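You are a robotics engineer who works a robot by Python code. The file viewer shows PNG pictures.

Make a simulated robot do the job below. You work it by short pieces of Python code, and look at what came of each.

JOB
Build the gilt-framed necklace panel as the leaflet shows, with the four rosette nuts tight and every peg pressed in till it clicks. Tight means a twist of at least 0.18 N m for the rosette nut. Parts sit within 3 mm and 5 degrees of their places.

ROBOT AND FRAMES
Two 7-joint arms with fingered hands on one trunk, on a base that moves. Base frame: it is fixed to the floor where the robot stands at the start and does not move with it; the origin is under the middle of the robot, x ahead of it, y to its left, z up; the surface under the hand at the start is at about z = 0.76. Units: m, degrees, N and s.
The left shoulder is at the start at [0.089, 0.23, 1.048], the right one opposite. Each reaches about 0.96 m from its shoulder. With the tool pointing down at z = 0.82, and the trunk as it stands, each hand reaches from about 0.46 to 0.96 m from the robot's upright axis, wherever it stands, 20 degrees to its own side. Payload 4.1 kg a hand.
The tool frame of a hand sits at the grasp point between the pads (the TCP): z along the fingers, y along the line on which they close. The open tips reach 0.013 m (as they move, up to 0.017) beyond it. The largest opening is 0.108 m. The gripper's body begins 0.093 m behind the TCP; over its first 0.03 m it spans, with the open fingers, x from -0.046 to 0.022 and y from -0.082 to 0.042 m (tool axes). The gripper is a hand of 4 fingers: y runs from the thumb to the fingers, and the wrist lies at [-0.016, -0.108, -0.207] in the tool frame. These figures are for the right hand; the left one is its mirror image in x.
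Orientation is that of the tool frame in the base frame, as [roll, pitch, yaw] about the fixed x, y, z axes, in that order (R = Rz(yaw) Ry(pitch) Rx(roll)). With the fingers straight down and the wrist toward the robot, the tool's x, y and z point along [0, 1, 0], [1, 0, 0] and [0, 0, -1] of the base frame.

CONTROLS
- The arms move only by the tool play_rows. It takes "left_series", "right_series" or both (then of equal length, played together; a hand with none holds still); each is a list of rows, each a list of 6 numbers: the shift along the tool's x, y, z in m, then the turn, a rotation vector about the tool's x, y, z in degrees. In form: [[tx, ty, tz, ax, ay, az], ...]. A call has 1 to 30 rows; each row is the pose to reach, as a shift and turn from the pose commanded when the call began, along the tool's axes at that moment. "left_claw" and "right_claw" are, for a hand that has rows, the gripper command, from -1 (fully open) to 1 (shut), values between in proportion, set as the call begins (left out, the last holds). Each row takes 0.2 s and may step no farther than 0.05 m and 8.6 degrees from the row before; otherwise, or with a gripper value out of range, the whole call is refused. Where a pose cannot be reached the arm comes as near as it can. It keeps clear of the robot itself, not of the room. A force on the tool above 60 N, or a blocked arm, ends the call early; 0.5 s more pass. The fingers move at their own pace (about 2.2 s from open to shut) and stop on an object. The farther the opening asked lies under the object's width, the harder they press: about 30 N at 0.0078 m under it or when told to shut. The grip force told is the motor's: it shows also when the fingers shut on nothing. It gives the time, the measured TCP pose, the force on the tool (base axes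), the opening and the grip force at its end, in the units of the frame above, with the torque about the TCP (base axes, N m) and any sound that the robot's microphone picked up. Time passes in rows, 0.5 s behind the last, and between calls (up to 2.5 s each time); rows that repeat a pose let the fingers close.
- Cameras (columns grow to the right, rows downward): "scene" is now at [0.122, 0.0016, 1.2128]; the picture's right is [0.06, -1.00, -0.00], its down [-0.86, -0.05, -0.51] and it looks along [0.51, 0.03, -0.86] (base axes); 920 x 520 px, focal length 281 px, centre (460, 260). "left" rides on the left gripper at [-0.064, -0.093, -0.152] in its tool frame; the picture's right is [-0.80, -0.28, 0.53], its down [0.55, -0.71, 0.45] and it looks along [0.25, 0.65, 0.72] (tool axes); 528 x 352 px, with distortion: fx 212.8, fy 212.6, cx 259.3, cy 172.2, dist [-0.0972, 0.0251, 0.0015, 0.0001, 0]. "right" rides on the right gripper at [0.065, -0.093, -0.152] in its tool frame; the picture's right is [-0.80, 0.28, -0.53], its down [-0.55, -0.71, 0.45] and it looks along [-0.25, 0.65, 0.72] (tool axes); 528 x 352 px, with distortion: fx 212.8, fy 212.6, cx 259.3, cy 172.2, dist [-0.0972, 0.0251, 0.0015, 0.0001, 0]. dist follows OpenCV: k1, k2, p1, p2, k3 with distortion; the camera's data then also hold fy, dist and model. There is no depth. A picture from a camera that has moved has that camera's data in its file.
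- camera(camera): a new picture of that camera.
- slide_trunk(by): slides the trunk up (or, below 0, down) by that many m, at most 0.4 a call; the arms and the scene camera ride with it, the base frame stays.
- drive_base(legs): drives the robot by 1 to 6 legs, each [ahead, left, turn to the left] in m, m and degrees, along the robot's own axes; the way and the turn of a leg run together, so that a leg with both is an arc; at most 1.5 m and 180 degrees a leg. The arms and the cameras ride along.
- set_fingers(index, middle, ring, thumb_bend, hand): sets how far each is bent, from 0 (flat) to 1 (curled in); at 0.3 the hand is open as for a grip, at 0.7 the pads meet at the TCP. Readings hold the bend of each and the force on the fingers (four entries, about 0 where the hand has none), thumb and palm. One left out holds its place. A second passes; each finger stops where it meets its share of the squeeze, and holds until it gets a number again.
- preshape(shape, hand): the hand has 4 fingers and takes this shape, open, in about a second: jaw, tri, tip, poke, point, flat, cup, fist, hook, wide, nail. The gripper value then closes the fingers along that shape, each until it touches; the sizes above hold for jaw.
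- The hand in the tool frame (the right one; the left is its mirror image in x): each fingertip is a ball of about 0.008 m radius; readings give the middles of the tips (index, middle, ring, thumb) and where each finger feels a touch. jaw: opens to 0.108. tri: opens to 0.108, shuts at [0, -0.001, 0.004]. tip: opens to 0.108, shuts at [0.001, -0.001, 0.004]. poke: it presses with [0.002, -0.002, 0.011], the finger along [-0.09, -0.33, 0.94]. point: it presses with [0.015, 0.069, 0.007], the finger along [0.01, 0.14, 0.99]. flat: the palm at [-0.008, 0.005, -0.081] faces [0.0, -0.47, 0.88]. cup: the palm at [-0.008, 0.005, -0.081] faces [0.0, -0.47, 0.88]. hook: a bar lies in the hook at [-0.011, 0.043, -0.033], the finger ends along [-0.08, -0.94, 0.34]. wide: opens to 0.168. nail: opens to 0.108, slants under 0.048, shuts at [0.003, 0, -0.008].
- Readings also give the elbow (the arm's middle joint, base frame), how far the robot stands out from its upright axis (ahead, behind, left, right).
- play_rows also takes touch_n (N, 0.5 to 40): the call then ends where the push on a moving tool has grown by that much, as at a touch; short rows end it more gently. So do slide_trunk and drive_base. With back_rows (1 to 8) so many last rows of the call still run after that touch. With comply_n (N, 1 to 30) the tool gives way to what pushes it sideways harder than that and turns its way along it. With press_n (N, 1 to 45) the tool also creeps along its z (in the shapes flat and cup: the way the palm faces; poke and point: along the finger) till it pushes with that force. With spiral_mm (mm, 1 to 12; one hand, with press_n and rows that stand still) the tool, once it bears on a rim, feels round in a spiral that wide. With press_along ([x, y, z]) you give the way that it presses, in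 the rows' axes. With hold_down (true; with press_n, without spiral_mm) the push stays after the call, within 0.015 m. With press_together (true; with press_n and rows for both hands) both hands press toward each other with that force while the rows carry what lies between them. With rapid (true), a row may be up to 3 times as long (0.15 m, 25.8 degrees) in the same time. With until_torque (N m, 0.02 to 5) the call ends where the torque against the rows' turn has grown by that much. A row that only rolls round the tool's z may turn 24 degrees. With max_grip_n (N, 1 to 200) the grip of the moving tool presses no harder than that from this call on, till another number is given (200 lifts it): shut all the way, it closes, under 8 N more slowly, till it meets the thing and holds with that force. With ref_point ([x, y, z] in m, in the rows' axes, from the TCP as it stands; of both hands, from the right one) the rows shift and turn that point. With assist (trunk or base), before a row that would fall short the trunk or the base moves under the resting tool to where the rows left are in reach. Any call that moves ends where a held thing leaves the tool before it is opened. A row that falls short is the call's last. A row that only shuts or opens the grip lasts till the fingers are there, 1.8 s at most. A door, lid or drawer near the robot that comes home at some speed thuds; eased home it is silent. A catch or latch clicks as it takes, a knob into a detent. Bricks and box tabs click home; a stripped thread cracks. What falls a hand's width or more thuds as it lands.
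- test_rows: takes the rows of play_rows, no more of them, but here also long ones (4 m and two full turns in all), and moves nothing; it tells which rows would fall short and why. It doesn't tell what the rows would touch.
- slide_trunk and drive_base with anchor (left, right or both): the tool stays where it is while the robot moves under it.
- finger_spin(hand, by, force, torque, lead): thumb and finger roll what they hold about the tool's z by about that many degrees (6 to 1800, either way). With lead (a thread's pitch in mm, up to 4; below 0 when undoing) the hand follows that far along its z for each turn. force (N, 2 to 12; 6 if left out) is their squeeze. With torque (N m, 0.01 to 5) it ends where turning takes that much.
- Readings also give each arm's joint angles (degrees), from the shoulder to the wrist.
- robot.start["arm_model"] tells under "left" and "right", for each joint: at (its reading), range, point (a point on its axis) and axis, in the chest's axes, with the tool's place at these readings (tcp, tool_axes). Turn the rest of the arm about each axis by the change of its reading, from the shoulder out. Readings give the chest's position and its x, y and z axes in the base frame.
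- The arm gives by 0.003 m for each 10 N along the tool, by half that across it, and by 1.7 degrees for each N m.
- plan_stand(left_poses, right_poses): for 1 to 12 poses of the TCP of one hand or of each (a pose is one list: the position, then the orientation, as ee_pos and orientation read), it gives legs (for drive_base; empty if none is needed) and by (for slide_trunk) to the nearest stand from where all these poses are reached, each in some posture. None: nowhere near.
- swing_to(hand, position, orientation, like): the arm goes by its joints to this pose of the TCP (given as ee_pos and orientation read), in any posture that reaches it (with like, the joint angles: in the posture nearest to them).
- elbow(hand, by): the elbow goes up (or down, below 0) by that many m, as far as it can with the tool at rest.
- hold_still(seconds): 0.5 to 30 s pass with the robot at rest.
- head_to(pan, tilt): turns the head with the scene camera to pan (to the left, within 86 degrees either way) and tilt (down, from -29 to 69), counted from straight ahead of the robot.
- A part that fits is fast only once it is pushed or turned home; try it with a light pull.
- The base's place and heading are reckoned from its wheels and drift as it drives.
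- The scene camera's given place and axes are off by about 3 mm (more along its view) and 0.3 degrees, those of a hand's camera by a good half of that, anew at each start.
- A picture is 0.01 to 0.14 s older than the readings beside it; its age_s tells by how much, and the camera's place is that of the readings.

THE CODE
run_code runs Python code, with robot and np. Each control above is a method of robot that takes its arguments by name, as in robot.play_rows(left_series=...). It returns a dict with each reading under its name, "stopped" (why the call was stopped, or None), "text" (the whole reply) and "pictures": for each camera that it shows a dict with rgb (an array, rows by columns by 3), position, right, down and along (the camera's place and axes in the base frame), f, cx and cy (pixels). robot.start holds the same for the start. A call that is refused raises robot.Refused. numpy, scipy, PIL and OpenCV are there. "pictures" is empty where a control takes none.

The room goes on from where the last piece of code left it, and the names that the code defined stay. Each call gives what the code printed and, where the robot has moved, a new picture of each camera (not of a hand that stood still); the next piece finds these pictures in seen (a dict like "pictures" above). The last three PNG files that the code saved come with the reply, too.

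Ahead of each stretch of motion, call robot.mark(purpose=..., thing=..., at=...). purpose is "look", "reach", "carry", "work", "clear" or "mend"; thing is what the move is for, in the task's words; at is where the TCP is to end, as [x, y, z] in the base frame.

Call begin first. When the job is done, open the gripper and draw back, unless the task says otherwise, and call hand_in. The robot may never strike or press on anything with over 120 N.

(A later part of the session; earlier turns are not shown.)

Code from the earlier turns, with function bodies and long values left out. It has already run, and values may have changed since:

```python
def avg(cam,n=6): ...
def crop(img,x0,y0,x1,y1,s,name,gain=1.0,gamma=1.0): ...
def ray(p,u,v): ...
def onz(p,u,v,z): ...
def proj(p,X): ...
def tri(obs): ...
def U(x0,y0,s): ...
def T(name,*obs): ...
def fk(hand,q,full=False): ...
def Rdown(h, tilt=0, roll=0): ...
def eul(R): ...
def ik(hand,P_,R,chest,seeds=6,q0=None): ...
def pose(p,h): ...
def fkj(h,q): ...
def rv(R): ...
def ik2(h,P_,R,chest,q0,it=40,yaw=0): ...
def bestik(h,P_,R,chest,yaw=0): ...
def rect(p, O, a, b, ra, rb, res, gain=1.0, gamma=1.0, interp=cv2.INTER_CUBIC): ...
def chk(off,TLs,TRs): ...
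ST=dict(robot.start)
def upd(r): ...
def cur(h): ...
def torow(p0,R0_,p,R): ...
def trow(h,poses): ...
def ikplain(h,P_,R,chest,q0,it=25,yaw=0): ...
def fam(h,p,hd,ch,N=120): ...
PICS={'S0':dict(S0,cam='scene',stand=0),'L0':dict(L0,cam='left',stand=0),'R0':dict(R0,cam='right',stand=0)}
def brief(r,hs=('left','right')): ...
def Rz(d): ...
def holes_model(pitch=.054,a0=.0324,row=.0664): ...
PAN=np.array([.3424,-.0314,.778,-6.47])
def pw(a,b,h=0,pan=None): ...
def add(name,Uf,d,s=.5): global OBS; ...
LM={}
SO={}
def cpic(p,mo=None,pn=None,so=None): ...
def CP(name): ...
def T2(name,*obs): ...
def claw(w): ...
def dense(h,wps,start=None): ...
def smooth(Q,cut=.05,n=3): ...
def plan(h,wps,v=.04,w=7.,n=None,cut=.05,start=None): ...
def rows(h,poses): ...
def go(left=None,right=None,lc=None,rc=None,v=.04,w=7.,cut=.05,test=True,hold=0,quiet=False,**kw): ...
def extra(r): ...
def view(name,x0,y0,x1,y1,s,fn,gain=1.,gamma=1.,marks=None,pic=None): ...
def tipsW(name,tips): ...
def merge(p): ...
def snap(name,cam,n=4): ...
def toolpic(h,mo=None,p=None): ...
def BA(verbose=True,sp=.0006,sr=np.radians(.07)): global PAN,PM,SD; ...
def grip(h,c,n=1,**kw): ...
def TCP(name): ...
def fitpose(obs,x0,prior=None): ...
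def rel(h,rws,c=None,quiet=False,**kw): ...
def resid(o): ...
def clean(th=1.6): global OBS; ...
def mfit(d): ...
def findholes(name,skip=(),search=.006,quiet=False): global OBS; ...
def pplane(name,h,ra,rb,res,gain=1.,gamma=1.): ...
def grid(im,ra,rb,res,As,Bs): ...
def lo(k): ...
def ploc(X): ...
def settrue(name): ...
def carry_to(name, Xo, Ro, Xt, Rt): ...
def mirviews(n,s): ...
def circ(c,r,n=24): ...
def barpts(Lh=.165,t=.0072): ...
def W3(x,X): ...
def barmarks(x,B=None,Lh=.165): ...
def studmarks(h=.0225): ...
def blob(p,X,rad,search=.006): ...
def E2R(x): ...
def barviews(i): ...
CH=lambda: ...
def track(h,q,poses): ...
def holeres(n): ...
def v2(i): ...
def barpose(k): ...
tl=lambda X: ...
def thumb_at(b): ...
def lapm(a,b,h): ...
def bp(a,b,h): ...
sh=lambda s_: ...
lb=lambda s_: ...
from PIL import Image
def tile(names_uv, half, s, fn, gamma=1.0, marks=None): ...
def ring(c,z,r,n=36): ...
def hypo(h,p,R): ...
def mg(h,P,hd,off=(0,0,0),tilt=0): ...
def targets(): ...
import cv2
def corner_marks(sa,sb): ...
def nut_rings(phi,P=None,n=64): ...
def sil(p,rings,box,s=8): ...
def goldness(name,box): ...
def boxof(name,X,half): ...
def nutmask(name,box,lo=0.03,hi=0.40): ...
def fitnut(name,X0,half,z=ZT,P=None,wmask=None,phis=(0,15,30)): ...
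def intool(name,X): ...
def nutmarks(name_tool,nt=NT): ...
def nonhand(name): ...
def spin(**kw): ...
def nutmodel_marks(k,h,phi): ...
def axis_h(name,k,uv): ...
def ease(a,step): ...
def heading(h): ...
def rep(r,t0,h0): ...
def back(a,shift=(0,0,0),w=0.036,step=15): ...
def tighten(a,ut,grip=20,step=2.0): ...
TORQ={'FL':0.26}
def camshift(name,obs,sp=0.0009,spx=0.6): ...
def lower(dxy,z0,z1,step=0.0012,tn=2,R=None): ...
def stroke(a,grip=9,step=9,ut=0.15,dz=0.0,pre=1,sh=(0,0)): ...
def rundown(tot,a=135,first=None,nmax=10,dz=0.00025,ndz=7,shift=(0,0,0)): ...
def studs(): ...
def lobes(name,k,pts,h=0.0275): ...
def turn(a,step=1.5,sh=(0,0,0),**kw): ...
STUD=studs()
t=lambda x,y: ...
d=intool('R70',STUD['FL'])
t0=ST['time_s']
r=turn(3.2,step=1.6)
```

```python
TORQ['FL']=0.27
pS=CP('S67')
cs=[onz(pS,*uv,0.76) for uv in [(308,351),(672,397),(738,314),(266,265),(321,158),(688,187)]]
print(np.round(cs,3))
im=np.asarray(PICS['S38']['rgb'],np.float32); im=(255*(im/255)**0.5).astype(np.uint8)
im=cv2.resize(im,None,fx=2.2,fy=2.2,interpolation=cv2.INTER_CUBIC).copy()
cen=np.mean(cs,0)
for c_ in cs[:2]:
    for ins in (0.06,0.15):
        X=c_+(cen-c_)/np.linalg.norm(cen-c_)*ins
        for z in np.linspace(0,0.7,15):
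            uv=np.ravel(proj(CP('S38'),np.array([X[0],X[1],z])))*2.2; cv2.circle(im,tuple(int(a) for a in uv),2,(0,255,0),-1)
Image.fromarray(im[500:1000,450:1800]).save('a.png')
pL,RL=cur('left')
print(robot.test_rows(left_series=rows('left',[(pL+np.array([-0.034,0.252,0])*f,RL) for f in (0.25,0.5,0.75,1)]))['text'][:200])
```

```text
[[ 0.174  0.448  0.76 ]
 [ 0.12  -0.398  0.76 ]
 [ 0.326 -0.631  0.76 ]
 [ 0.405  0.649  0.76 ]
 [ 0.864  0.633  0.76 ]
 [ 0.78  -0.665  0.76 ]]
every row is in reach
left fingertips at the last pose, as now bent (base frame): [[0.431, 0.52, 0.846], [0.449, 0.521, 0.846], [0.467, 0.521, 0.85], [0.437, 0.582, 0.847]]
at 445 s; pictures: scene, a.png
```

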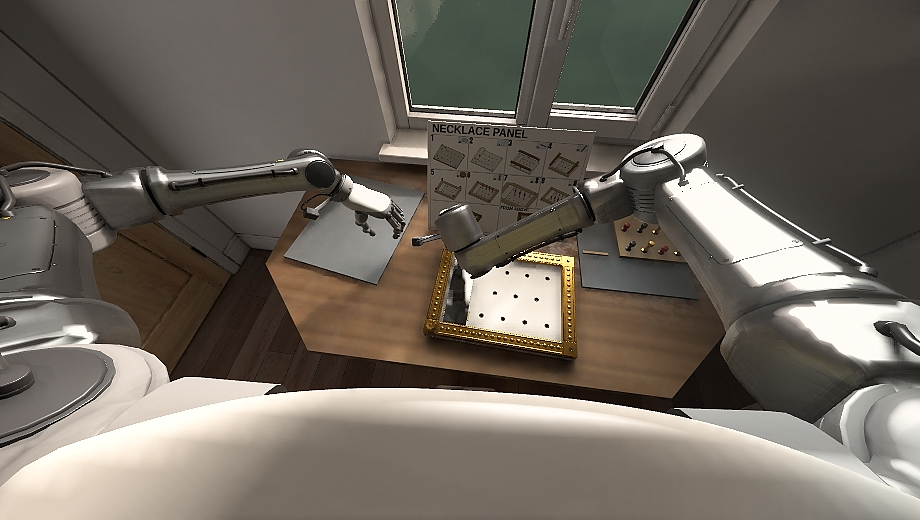

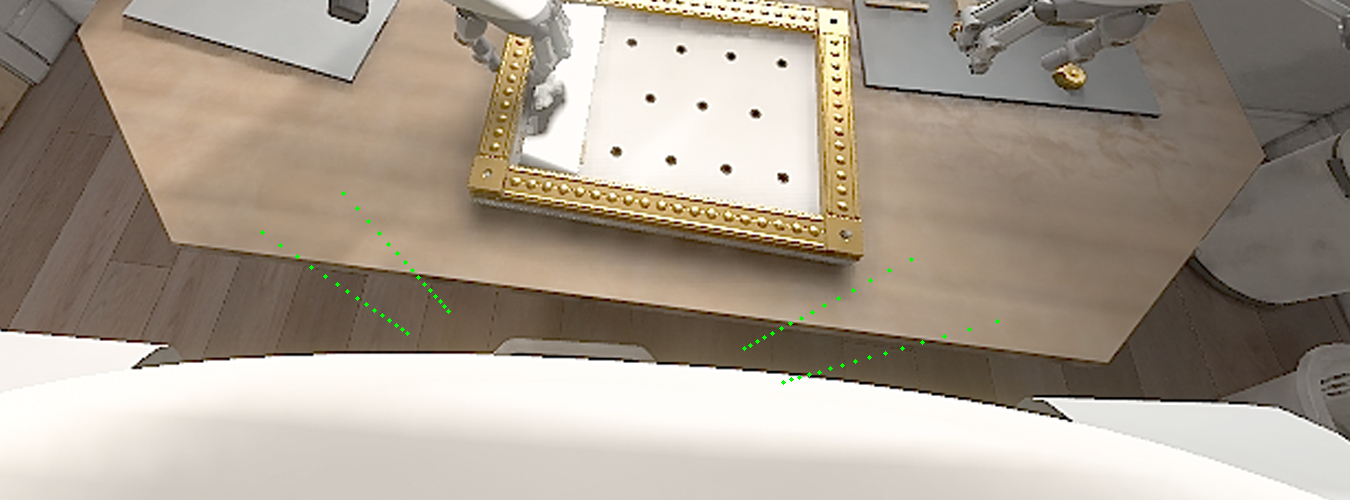

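```python
p0,R0=cur('right')
robot.mark(purpose="clear", thing="first rosette nut", at=np.round(p0+[0,0,0.03],4).tolist())
r=rel('right',[[0]*6,[0,0,-0.012,0,0,0],[0,0,-0.03,0,0,0]],c=claw(0.044),quiet=True)
robot.mark(purpose="reach", thing="third rosette nut", at=[0.50,-0.40,0.89])
r=go(right=[((0.46,0.07,0.875),14),((0.465,-0.15,0.89),35)],v=0.042,cut=0.03)
snap('S72','scene',n=2); snap('L72','left',n=2); snap('R72','right',n=2)
if r is not None and not r['stopped']:
    r=robot.drive_base(legs=[[0.034,-0.252,0]],anchor='left'); upd(r); brief(r); print(r['robot x, y, heading'],r['chest position'],r['stopped'])
```

```text
t=450.1 stopped=None
 right: p=[0.4644, -0.1513, 0.8897] o=[-179.8, 0.0, 124.9] F=[0.0, 0.8, 0.3] T=[0.0, -0.01, 0.02] w=0.0446 g=0.1 q=[76.2, 70.0, -115.5, 121.9, 12.6, -29.0, 83.8]
  >> right joints allow a turn about the tool's z of: [120.0, -360.0]
t=456.0 stopped=None
 left: p=[0.4693, 0.3004, 0.85] o=[-179.8, 0.1, 4.6] F=[0.6, 0.8, 0.5] T=[-0.02, 0.0, 0.01] w=0.0475 g=0.2 q=[38.9, 78.2, -57.8, 84.3, 125.8, -62.2, -88.7]
 right: p=[0.498, -0.4009, 0.89] o=[-179.9, 0.1, 124.9] F=[0.9, -0.3, -0.5] T=[0.01, 0.0, -0.02] w=0.0446 g=0.0 q=[75.4, 69.6, -115.2, 121.4, 12.0, -28.9, 84.0]
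[-0.0594, -0.1908, 0.1] [-0.0525, -0.1916, 1.2645] None
at 456 s; pictures: scene, right
```

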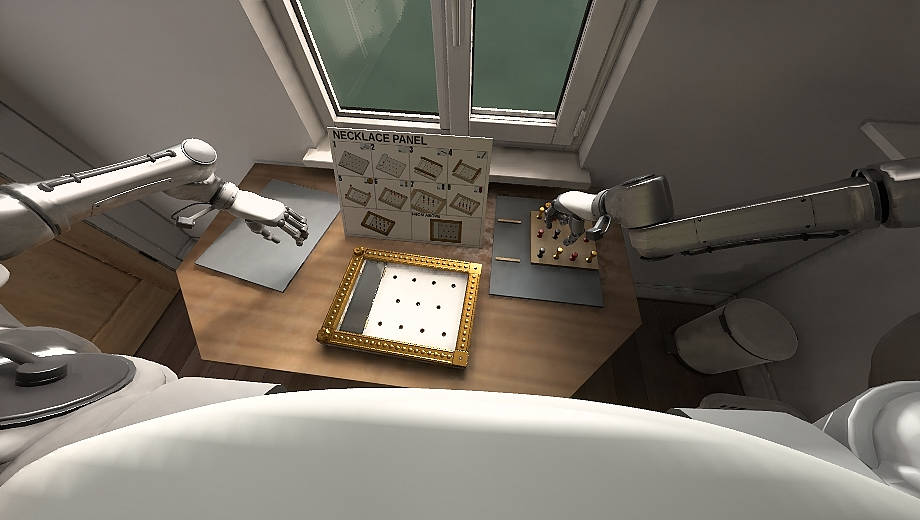

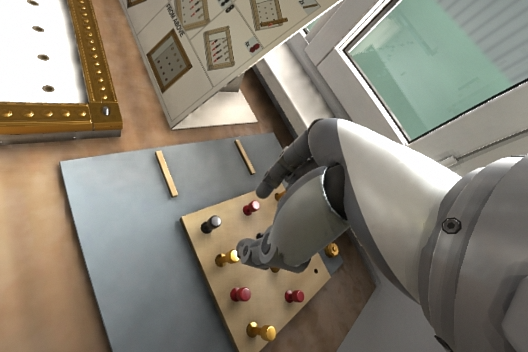

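```python
for n in ('S72','L72','R72'): findholes(n,quiet=True)
STAND=2
snap('S73','scene'); snap('L73','left'); snap('R73','right')
for n in ('S73','L73','R73'): findholes(n)
BA(False); print(PAN,SO)
for n in ('S72','L72','R72','S73','L73','R73'): holeres(n)
print(ST['right_elbow'],ST['stands out'])
mk=[(ring(LM[k],0.7755,0.015),(0,255,0)) for k in ('nut3','nut4')]+[([LM[k] for k in LM if k[0] in 'gkr' and len(k)==3],(255,0,255))]
tile([('R73',(270,270)),('S73',(565,235))],85,4.5,'b.png',0.8,marks=mk)
view('S73',560,40,920,420,3,'a.png',gamma=0.6)
```

```text
S73 ['h1', 'n1', 'h2', 'n2', 'h3', 'n3', 'h4', 'n4', 'm1', 'm2', 'm3']
L73 ['h1', 'n1', 'h2', 'n2', 'h3', 'n3', 'h4', 'n4', 'm1', 'm2', 'm3']
R73 ['h2', 'h3', 'h4']
[ 0.3392 -0.0246  0.7806 -6.296 ] {0: array([-0.0014, -0.0021,  0.0026]), 1: array([-0.0012, -0.0018,  0.0016])}
S72 11 [ 0. -0.]
L72 11 [ 0.   -0.01]
R72 7 [-0.   -0.01]
S73 11 [0. 0.]
L73 11 [-0.  0.]
R73 3 [ 0.   -0.01]
[0.2787, -0.7233, 1.2919] [0.613, 0.289, 0.658, 0.614]
at 456 s; pictures: b.png, a.png
```

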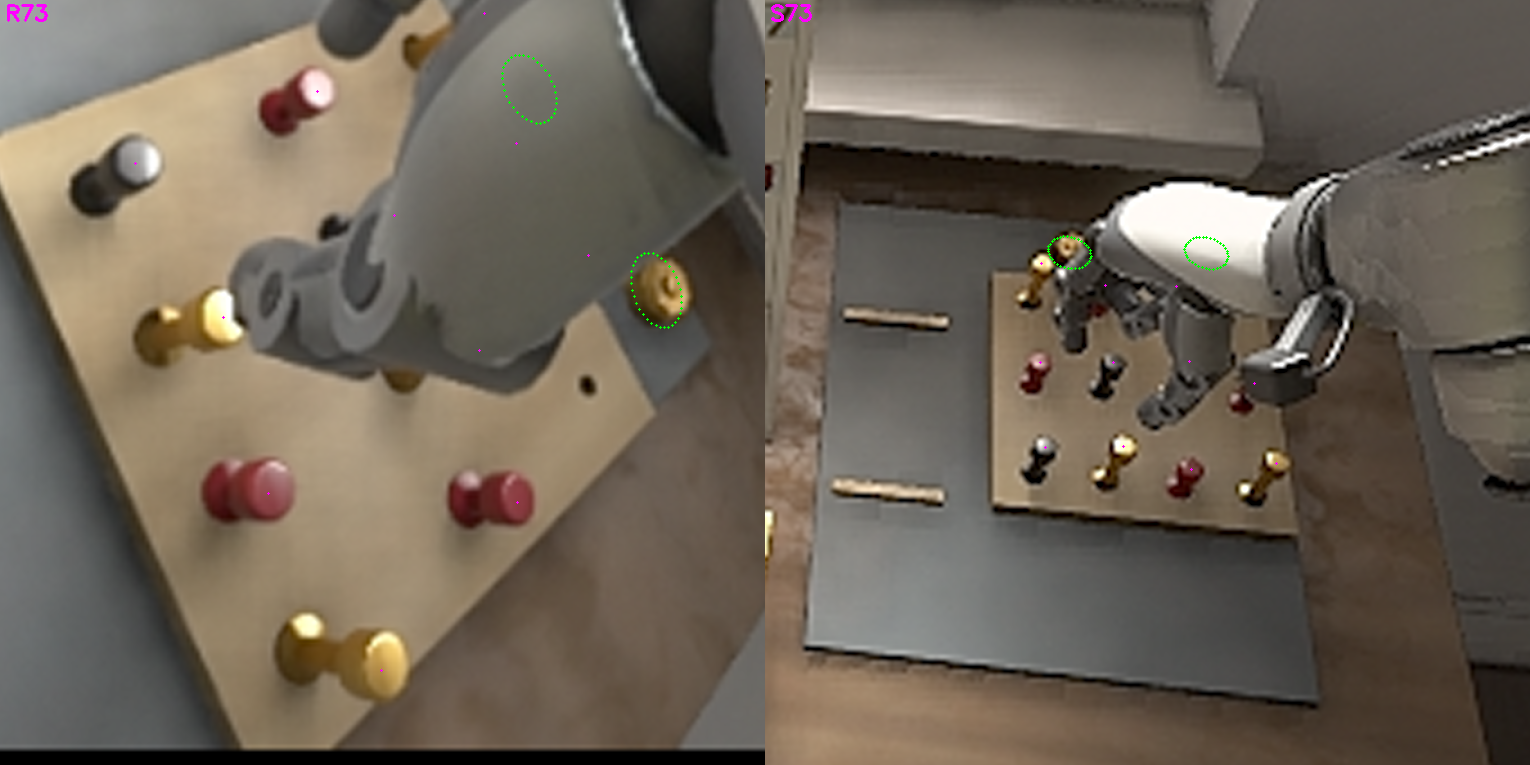

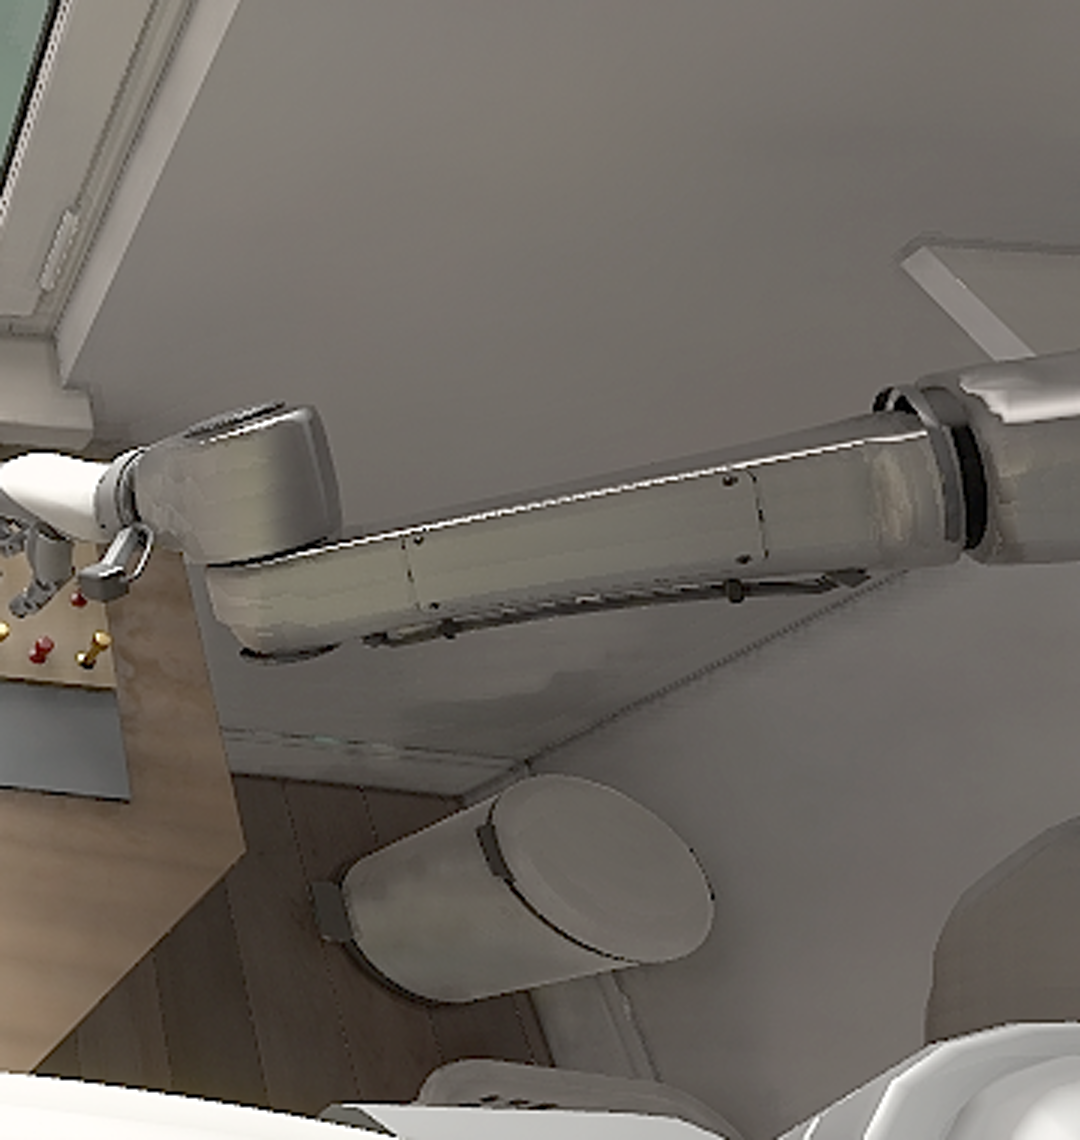

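```python
STUD=studs(); N=LM['nut3']; print(N,LM['nut4'])
robot.mark(purpose="reach", thing="third rosette nut", at=[round(N[0],4),round(N[1],4),0.781])
r=go(right=[((0.65,-0.422,0.872),66),((N[0],N[1],0.84),78)],v=0.04,cut=0.02)
snap('R74','right')
for k,hf in (('nut3',17),('nut4',26)):
    X,ph,f=fitnut('R74',LM[k],hf); print(k,X,ph,f,intool('R74',X))
mk=[(ring(LM[k],0.7755,0.015),(0,255,0)) for k in ('nut3','nut4')]+[([LM[k] for k in LM if k[0] in 'gkr' and len(k)==3],(255,0,255))]
tile([('R74',(200,260))],95,6,'b.png',0.7,marks=mk)
```

```text
[ 0.691  -0.4278  0.7816] [ 0.6956 -0.5247  0.7816]
t=458.9 stopped=None
 right: p=[0.6898, -0.4296, 0.8408] o=[180.0, -0.1, 167.9] F=[0.3, 1.0, 0.6] T=[-0.01, -0.01, 0.01] w=0.0446 g=0.1 q=[76.8, 38.3, -131.8, 43.0, 11.7, 50.2, 69.1]
  >> right joints allow a turn about the tool's z of: [190.0, -10.0]
nut3 [ 0.6916 -0.4262  0.768 ] 41.154593831791395 8.381044387817383 [-0.001   0.0029  0.0727]
nut4 [ 0.6976 -0.5258  0.768 ] 43.917110517637 10.72842025756836 [-0.0277 -0.0932  0.0727]
at 459 s; pictures: scene, right, b.png
```

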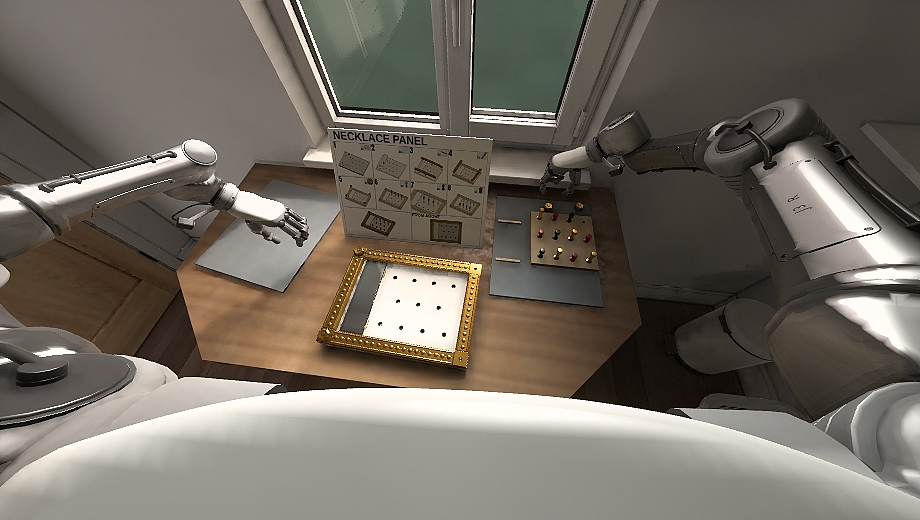

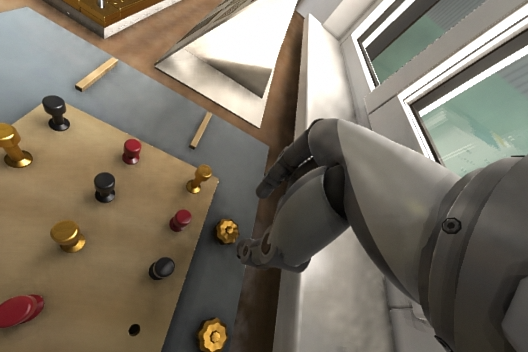

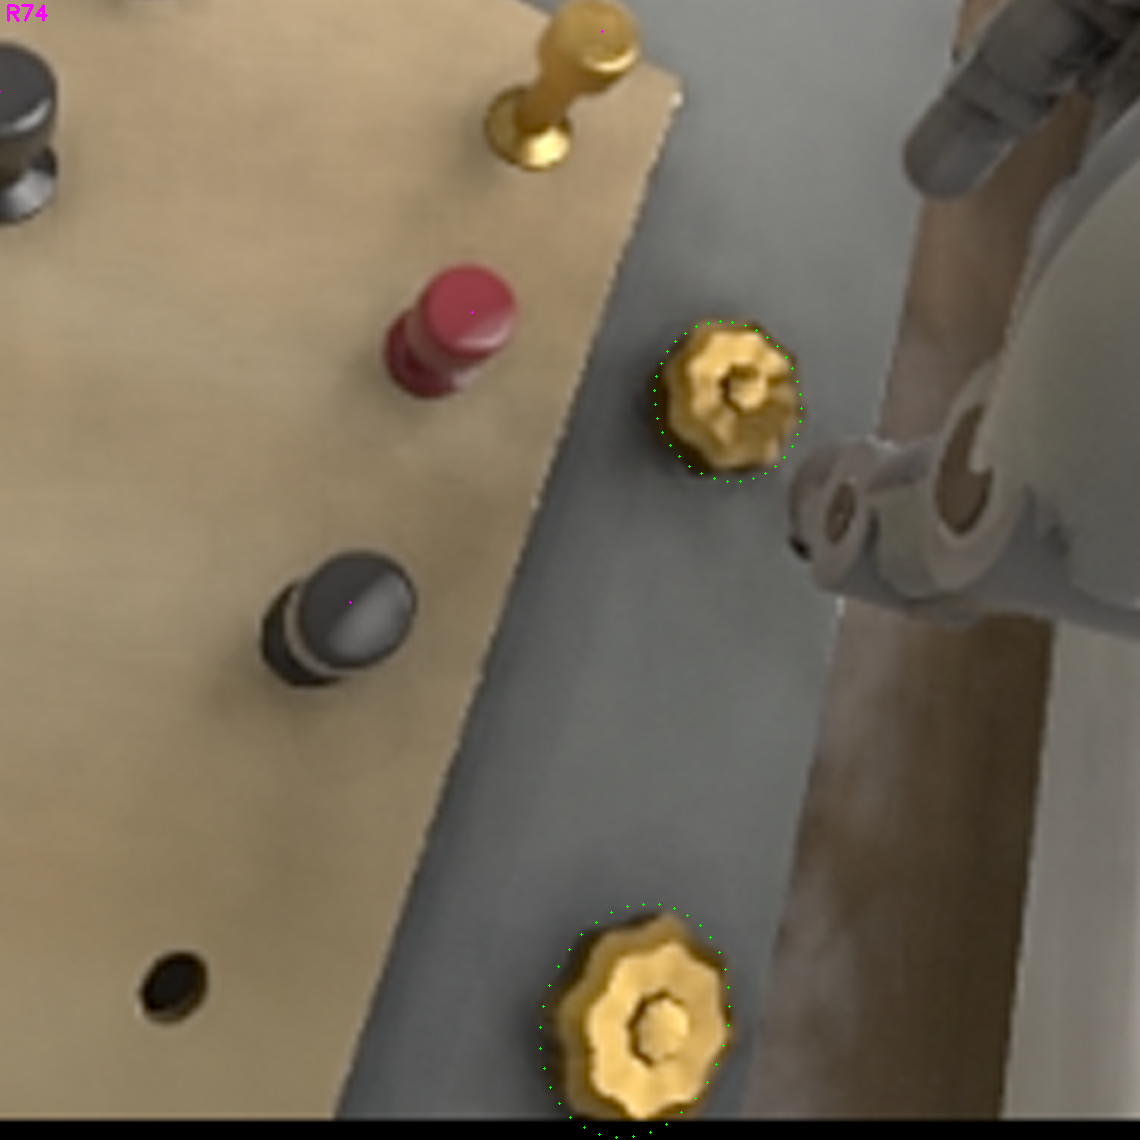

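```python
snap('S74','scene',n=2)
view('S74',480,130,620,230,8,'a.png',gamma=0.7)
for z in (0.80,0.83,0.86,0.89):
    print(z,np.round(onz(CP('R74'),279,270,z),3),np.round(onz(CP('R74'),300,270,z),3),np.round(onz(CP('S74'),530,178,z),3),np.round(onz(CP('S74'),530,171,z),3))
```

```text
0.8 [ 0.748 -0.46   0.8  ] [ 0.778 -0.455  0.8  ] [ 0.791 -0.373  0.8  ] [ 0.824 -0.376  0.8  ]
0.83 [ 0.726 -0.468  0.83 ] [ 0.751 -0.463  0.83 ] [ 0.758 -0.365  0.83 ] [ 0.79  -0.367  0.83 ]
0.86 [ 0.704 -0.475  0.86 ] [ 0.725 -0.471  0.86 ] [ 0.725 -0.356  0.86 ] [ 0.756 -0.358  0.86 ]
0.89 [ 0.683 -0.482  0.89 ] [ 0.698 -0.479  0.89 ] [ 0.692 -0.348  0.89 ] [ 0.721 -0.35   0.89 ]
at 459 s; pictures: a.png
```

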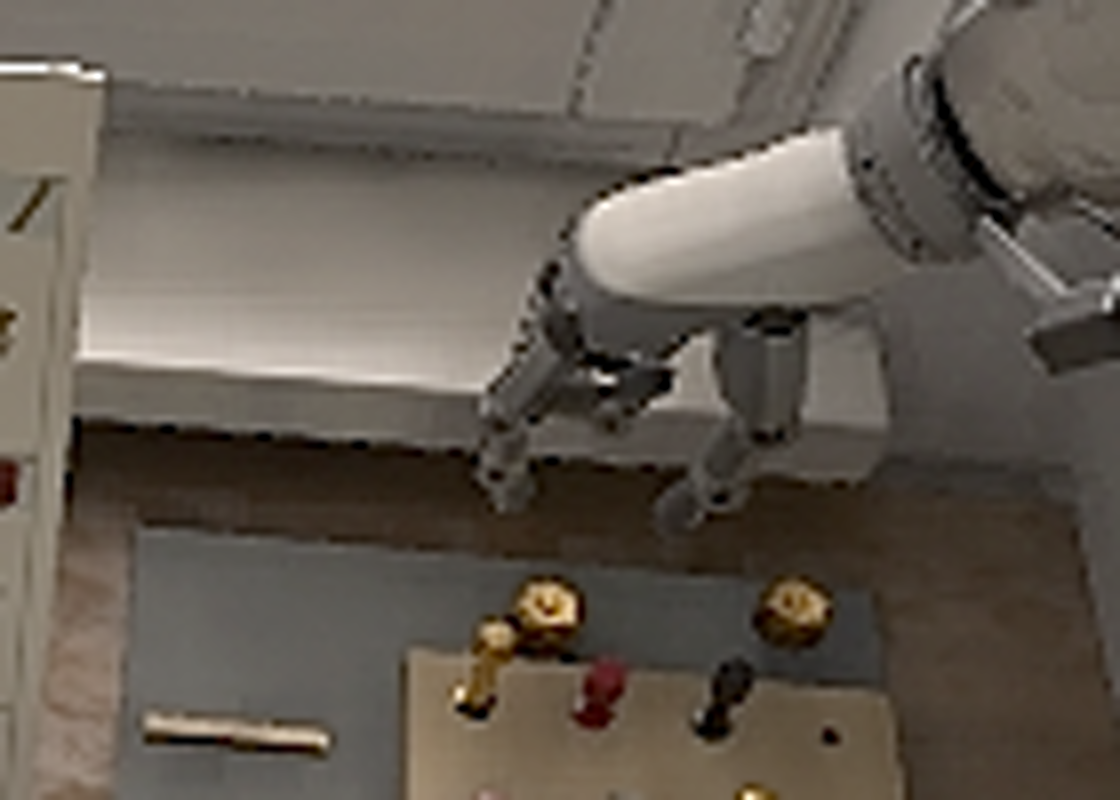

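```python
tile([('S38',(690,147)),('S67',(666,178)),('S74',(589,184)),('S0',(735,215))],18,14,'a.png',0.7)
for n in ('S0','S1','S2'):
    print(n,proj(CP(n),np.array([0.745,-0.58,0.83])))
```

```text
S0 [737.0198 120.6141]
S1 [695.7013 167.1893]
S2 [705.8651 145.4397]
at 459 s; pictures: a.png
```

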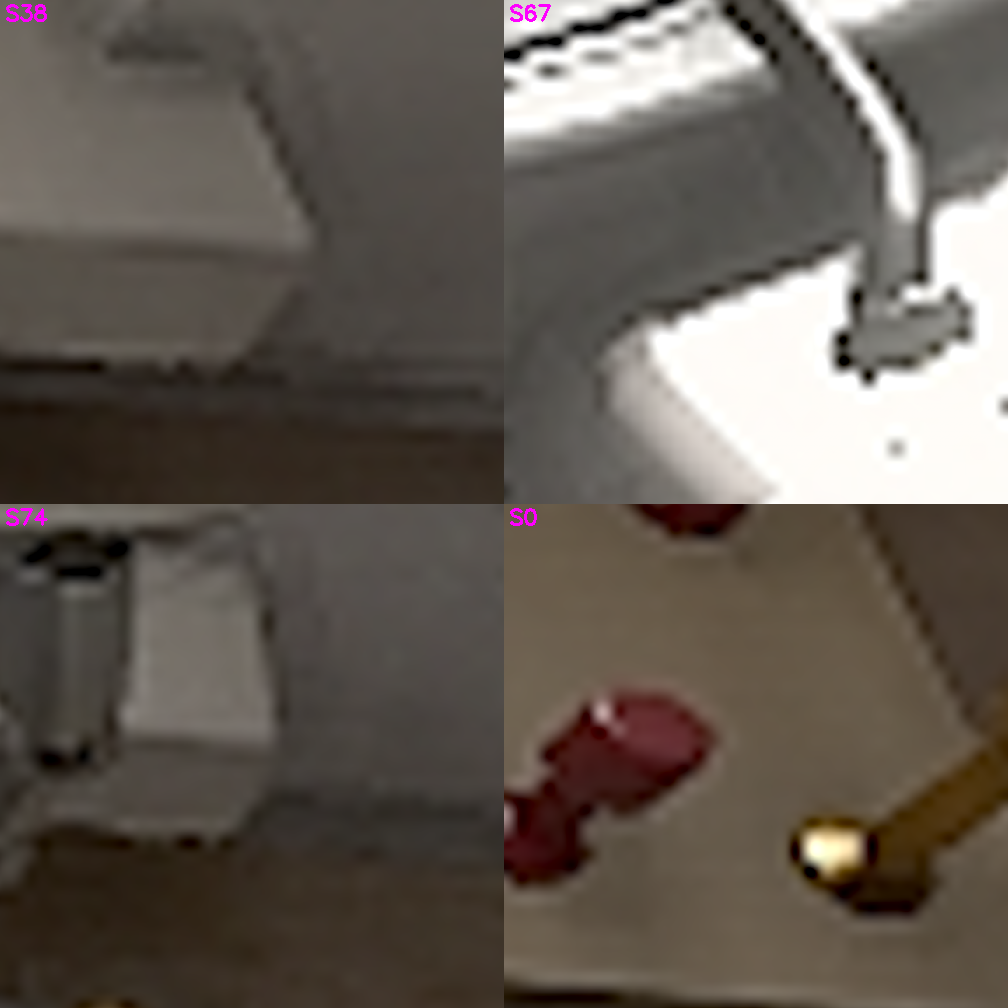

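```python
def tri2(obs):
    A=np.zeros((3,3)); b=np.zeros(3)
    for n,uv in obs:
        p=CP(n); d=onz(p,uv[0],uv[1],0.0)-p['position']; d/=np.linalg.norm(d)
        M=np.eye(3)-np.outer(d,d); A+=M; b+=M@p['position']
    X=np.linalg.solve(A,b); return X,[np.round(np.ravel(proj(CP(n),X))-uv,2) for n,uv in obs]
print(tri2([('S38',(672+312/14,129+250/14)),('S74',(571+276/14,166+(747-504)/14))]))
print(tri2([('S38',(672+235/14,129+370/14)),('S74',(571+238/14,166+(838-504)/14))]))
```

```text
(array([ 0.7449, -0.5521,  0.8292]), [array([0.02, 0.09]), array([-0.02, -0.08])])
(array([ 0.742 , -0.5532,  0.8034]), [array([-0.03, -0.13]), array([0.03, 0.11])])
at 459 s; pictures: none, as the robot has not moved
```

```python
def handview(pic,toolname,xplane,fn,res=0.00025,gamma=0.7):
    pT,RT=TCP(toolname); p=CP(pic)
    ys=np.arange(-0.09,0.08,res); zs=np.arange(-0.13,0.03,res)
    Y,Z=np.meshgrid(ys,zs); X=pT+np.stack([np.full_like(Y,xplane),Y,Z],-1)@RT.T
    uv=proj(p,X.reshape(-1,3)).reshape(Y.shape+(2,)).astype(np.float32)
    im=cv2.remap(np.asarray(PICS[pic]['rgb'],np.float32),uv[...,0],uv[...,1],cv2.INTER_CUBIC)
    im=(255*np.clip(im/255,0,1)**gamma).astype(np.uint8).copy()
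    for y in np.arange(-0.08,0.08,0.02):
        i=int((y-ys[0])/res); cv2.line(im,(i,0),(i,im.shape[0]),(0,255,0),1); cv2.putText(im,'%d'%round(y*1000),(i+2,12),0,0.45,(255,255,0),1)
    for z in np.arange(-0.12,0.03,0.02):
        i=int((z-zs[0])/res); cv2.line(im,(0,i),(im.shape[1],i),(0,255,0),1); cv2.putText(im,'%d'%round(z*1000),(2,i-2),0,0.45,(255,255,0),1)
    print(pic,'camera in tool',np.round(RT.T@(p['position']-pT),3))
    return im
a=handview('S74','R74',0.005,None); b=handview('S74','R74',-0.028,None)
c_=handview('L45','R45',0.005,None); d_=handview('L45','R45',-0.028,None)
Image.fromarray(np.vstack([np.hstack([a,b]),np.hstack([c_,d_])])).save('a.png')
a=handview('L54','R54',-0.028,None); b=handview('L54','R54',0.0,None)
Image.fromarray(np.hstack([a,b])).save('b.png')
```

```text
S74 camera in tool [ 0.661  0.109 -0.62 ]
S74 camera in tool [ 0.661  0.109 -0.62 ]
L45 camera in tool [ 0.268 -0.045 -0.177]
L45 camera in tool [ 0.268 -0.045 -0.177]
L54 camera in tool [-0.261  0.104 -0.175]
L54 camera in tool [-0.261  0.104 -0.175]
at 459 s; pictures: a.png, b.png
```

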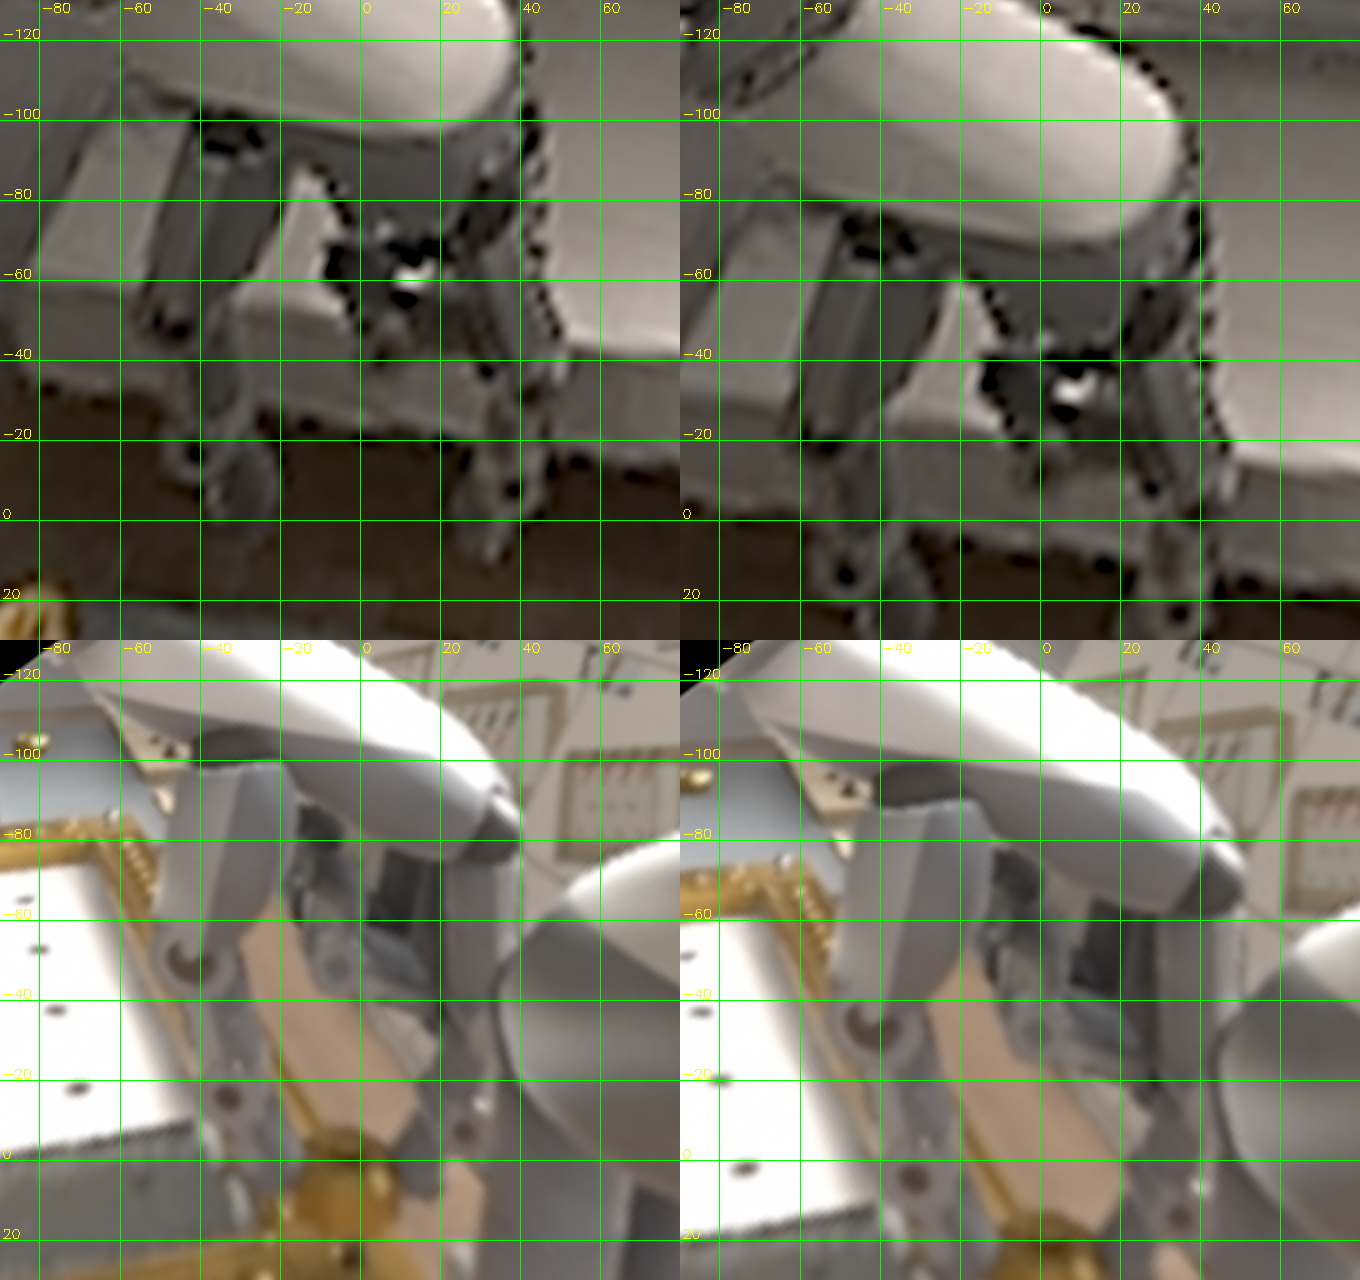

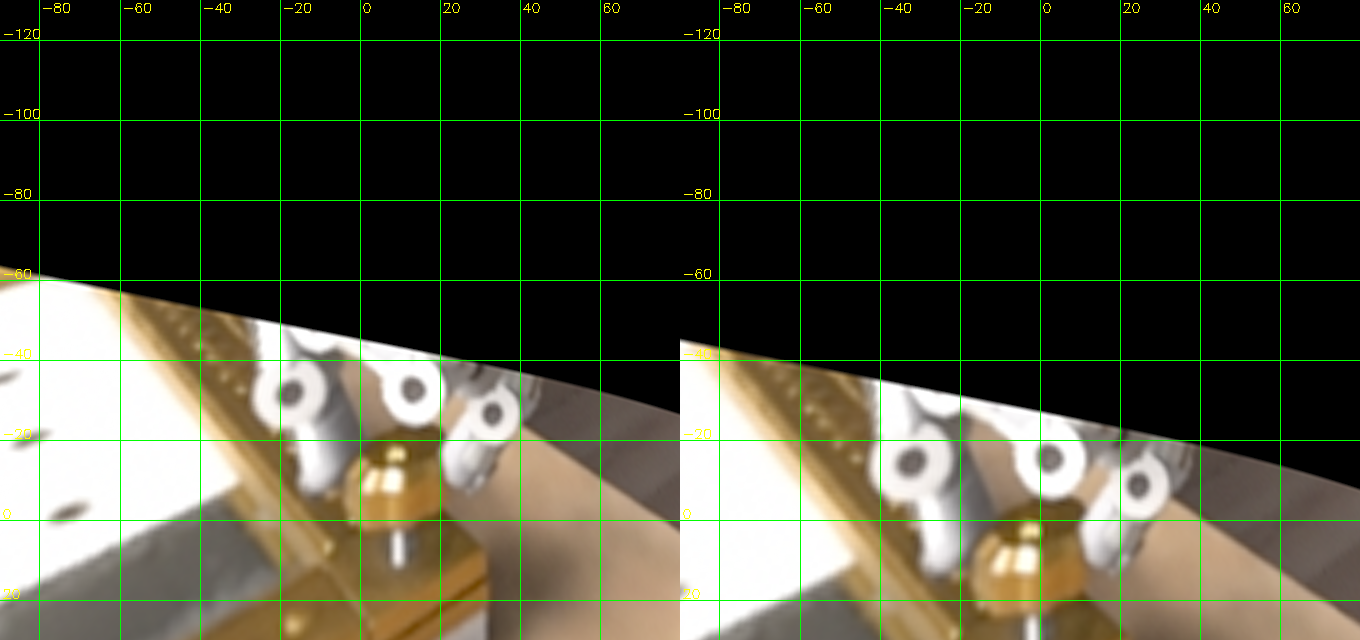

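```python
settrue('R74')
N3=np.array([0.6916,-0.4262,0.7815]); R=Rdown(63.6); P=N3-R@np.array([-0.0008,-0.001,0])
ps=[(P+[0,0,0.045],Rdown(71)),(P+[0,0,0.03],R),(P+[0,0,0.016],R),(P+[0,0,0.006],R),(P,R)]
r=rel('right',rows('right',ps),touch_n=4)
snap('R75','right',n=2)
X,ph,f=fitnut('R75',N3,19); print(X,ph,f,TCP('R75')[0],intool('R75',X))
```

```text
t=461.7 stopped=None
 right: p=[0.6927, -0.4251, 0.782] o=[179.9, -0.3, 153.6] F=[0.1, 0.8, 1.4] T=[-0.02, 0.02, 0.0] w=0.0446 g=0.0 q=[70.9, 37.6, -126.0, 44.6, 11.5, 36.8, 75.9]
  >> right joints allow a turn about the tool's z of: [160.0, -10.0]
  tips [[0.0003, 0.0296, 0.004], [-0.0095, -0.0038, -0.0511], [-0.0267, -0.0073, -0.0597], [-0.0028, -0.0313, 0.0023]] [0.1, 0.1, 0.0, 0.0, 0.0, 0.0]
[ 0.6934 -0.4271  0.768 ] 39.23492728761036 53.127716064453125 [ 0.6929 -0.4255  0.7828] [-0.0012 -0.0013  0.0148]
at 462 s; pictures: scene, right
```

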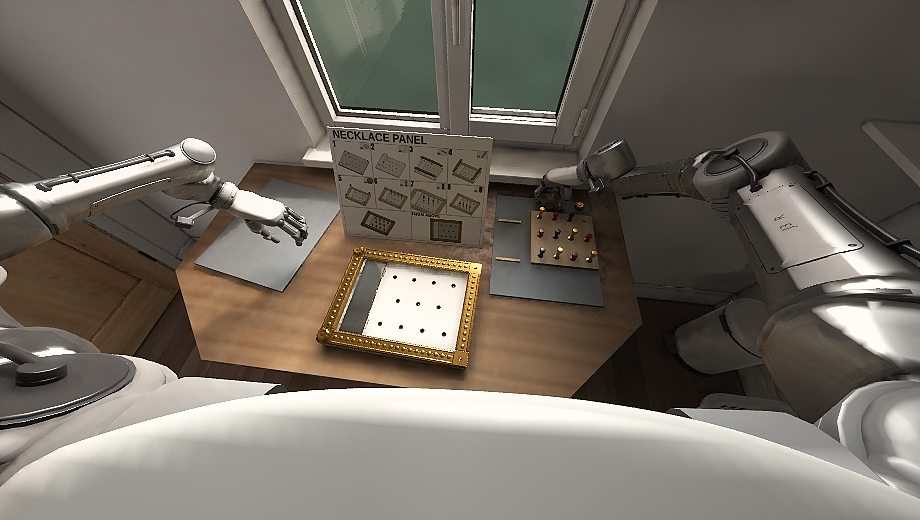

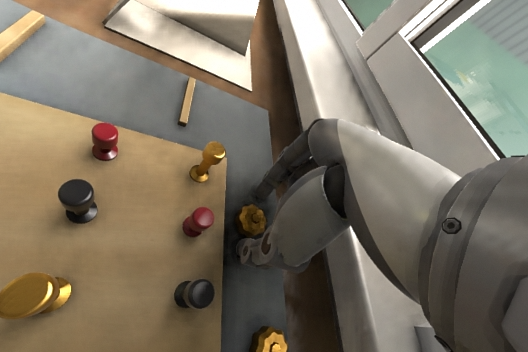

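```python
r=rel('right',[[-0.0004,0,0.0006,0,0,0]]*2,c=1.0,max_grip_n=8); print(r['right_touch'])
snap('R76','right',n=2)
p0,R0=cur('right')
for k,hs,he in (('FR',130,-20),('FR',110,-40),('NR',130,-10),('NR',90,-45),('NR',60,-75)):
    ps=[(p0+[0,0,0.08],R0),(np.array([0.48,-0.38,0.87]),Rdown((63+hs)/2)),(STUD[k]+[0,0,0.04],Rdown(hs)),(STUD[k]+[0,0,0.008],Rdown(hs))]
    ps+=[(STUD[k]+[0,0,0.007],Rdown(h)) for h in list(np.linspace(hs,he,8))[1:]+list(np.linspace(he,hs,8))[1:]]
    t=robot.test_rows(right_series=rows('right',ps)); print(k,hs,he,t['text'][:330].split('right fingertips')[0])
for k in ('FR','NR'): print(k,[(hd,mg('right',STUD[k]+[0,0,0.006],hd)[0]) for hd in range(-80,150,20)])
```

```text
t=463.8 stopped=None
 right: p=[0.6926, -0.4255, 0.7818] o=[179.9, -0.2, 153.6] F=[0.3, -0.1, 2.7] T=[0.06, -0.04, -0.03] w=0.023 g=7.8 q=[70.8, 37.7, -125.8, 44.6, 11.5, 36.7, 75.7]
  >> right joints allow a turn about the tool's z of: [160.0, -10.0]
  tips [[0.0014, 0.0173, 0.0047], [-0.0091, -0.0033, -0.0585], [-0.0271, -0.0069, -0.0668], [-0.0006, -0.0201, 0.0037]] [8.9, 0.0, 0.0, 0.0, 6.3, 0.0]
[[0.0025, 0.0142, 0.0073], None, None, [-0.0008, -0.0132, 0.0026]]
FR 130 -20 every row is in reach

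FR 110 -40 every row is in reach

NR 130 -10 every row is in reach

NR 90 -45 every row is in reach

NR 60 -75 right hand would fall short: row 10, 11, 12, 13 (row 10: the arm would meet the robot's body; short by 0.0 m and 10.0 degrees; another posture of the arm reaches the last pose; with assist the robot looks for a place from which the rows are in reach)

FR [(-80, -16), (-60, 4), (-40, 11), (-20, 18), (0, 23), (20, 28), (40, 27), (60, 27), (80, 30), (100, 35), (120, 42), (140, 40)]
NR [(-80, -16), (-60, 4), (-40, 12), (-20, 19), (0, 20), (20, 15), (40, 10), (60, 6), (80, 5), (100, 6), (120, 9), (140, 12)]
at 464 s; pictures: scene, right
```

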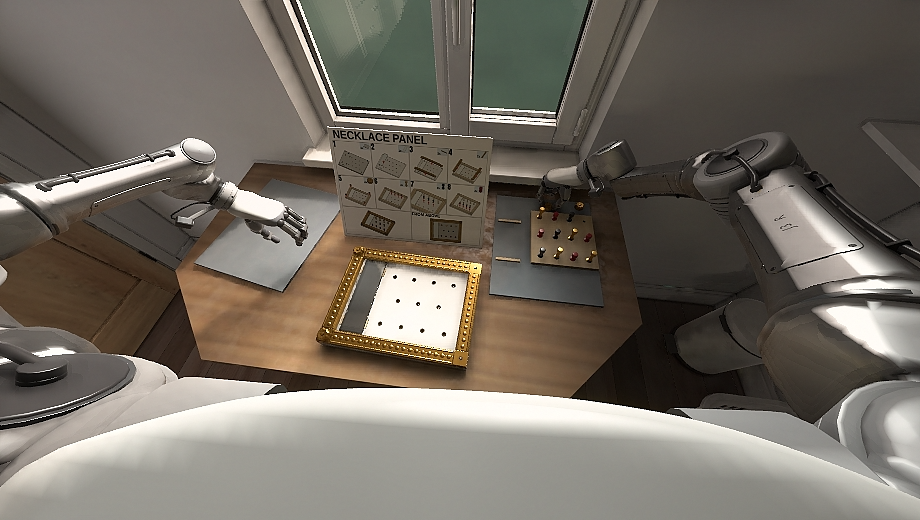

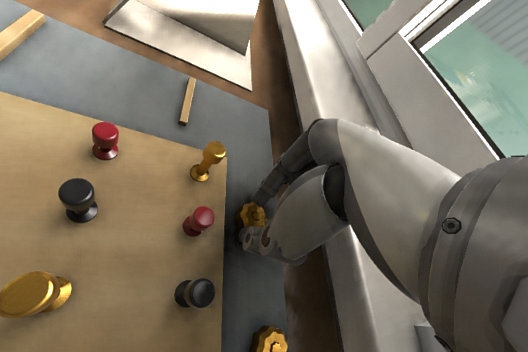

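```python
NT=np.array([-0.0003,-0.0003,0.0128])
R=Rdown(125); P=STUD['FR']-R@NT
robot.mark(purpose="carry", thing="third rosette nut to the far-right stud", at=np.round(P,4).tolist())
p0,R0=cur('right')
r=go(right=[(p0+[0,0,0.03],R0),(p0+[-0.003,0,0.075],R0),((0.62,-0.41,0.872),72),((0.47,-0.33,0.865),105),(P+[0.0,-0.012,0.03],R),(P+[0,0,0.010],R)],v=0.04,cut=0.02)
print(ST['right_touch'])
snap('R77','right'); snap('L77','left',n=2); snap('S77','scene',n=2)
for n in ('R77','L77','S77'): findholes(n,quiet=True)
BA(False); STUD=studs()
for n in ('R77','L77','S77'): holeres(n)
pT,RT=TCP('R77'); print(pT, pT+RT@NT, STUD['FR'])
mk=nutmarks('R77',NT)+corner_marks(1,1)
tile([('R77',(243,222)),('S77',np.ravel(proj(CP('S77'),STUD['FR'])))],34,10,'b.png',0.8,marks=mk)
```

```text
t=467.6 stopped=None
 right: p=[0.4386, -0.2009, 0.823] o=[-179.8, -0.1, -145.2] F=[0.2, -0.4, 0.1] T=[0.0, 0.01, 0.02] w=0.0224 g=8.2 q=[86.0, 31.8, -126.2, 86.1, -16.9, 33.0, 65.8]
  >> right joints allow a turn about the tool's z of: [190.0, -260.0]
[[0.0008, 0.0114, 0.0039], None, None, [-0.0004, -0.0143, 0.003]]
R77 8 [0.   0.01]
L77 11 [0.01 0.02]
S77 11 [0. 0.]
[ 0.4388 -0.2004  0.8238] [ 0.4393 -0.2006  0.811 ] [ 0.4392 -0.2005  0.8037]
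at 468 s; pictures: scene, right, b.png
```

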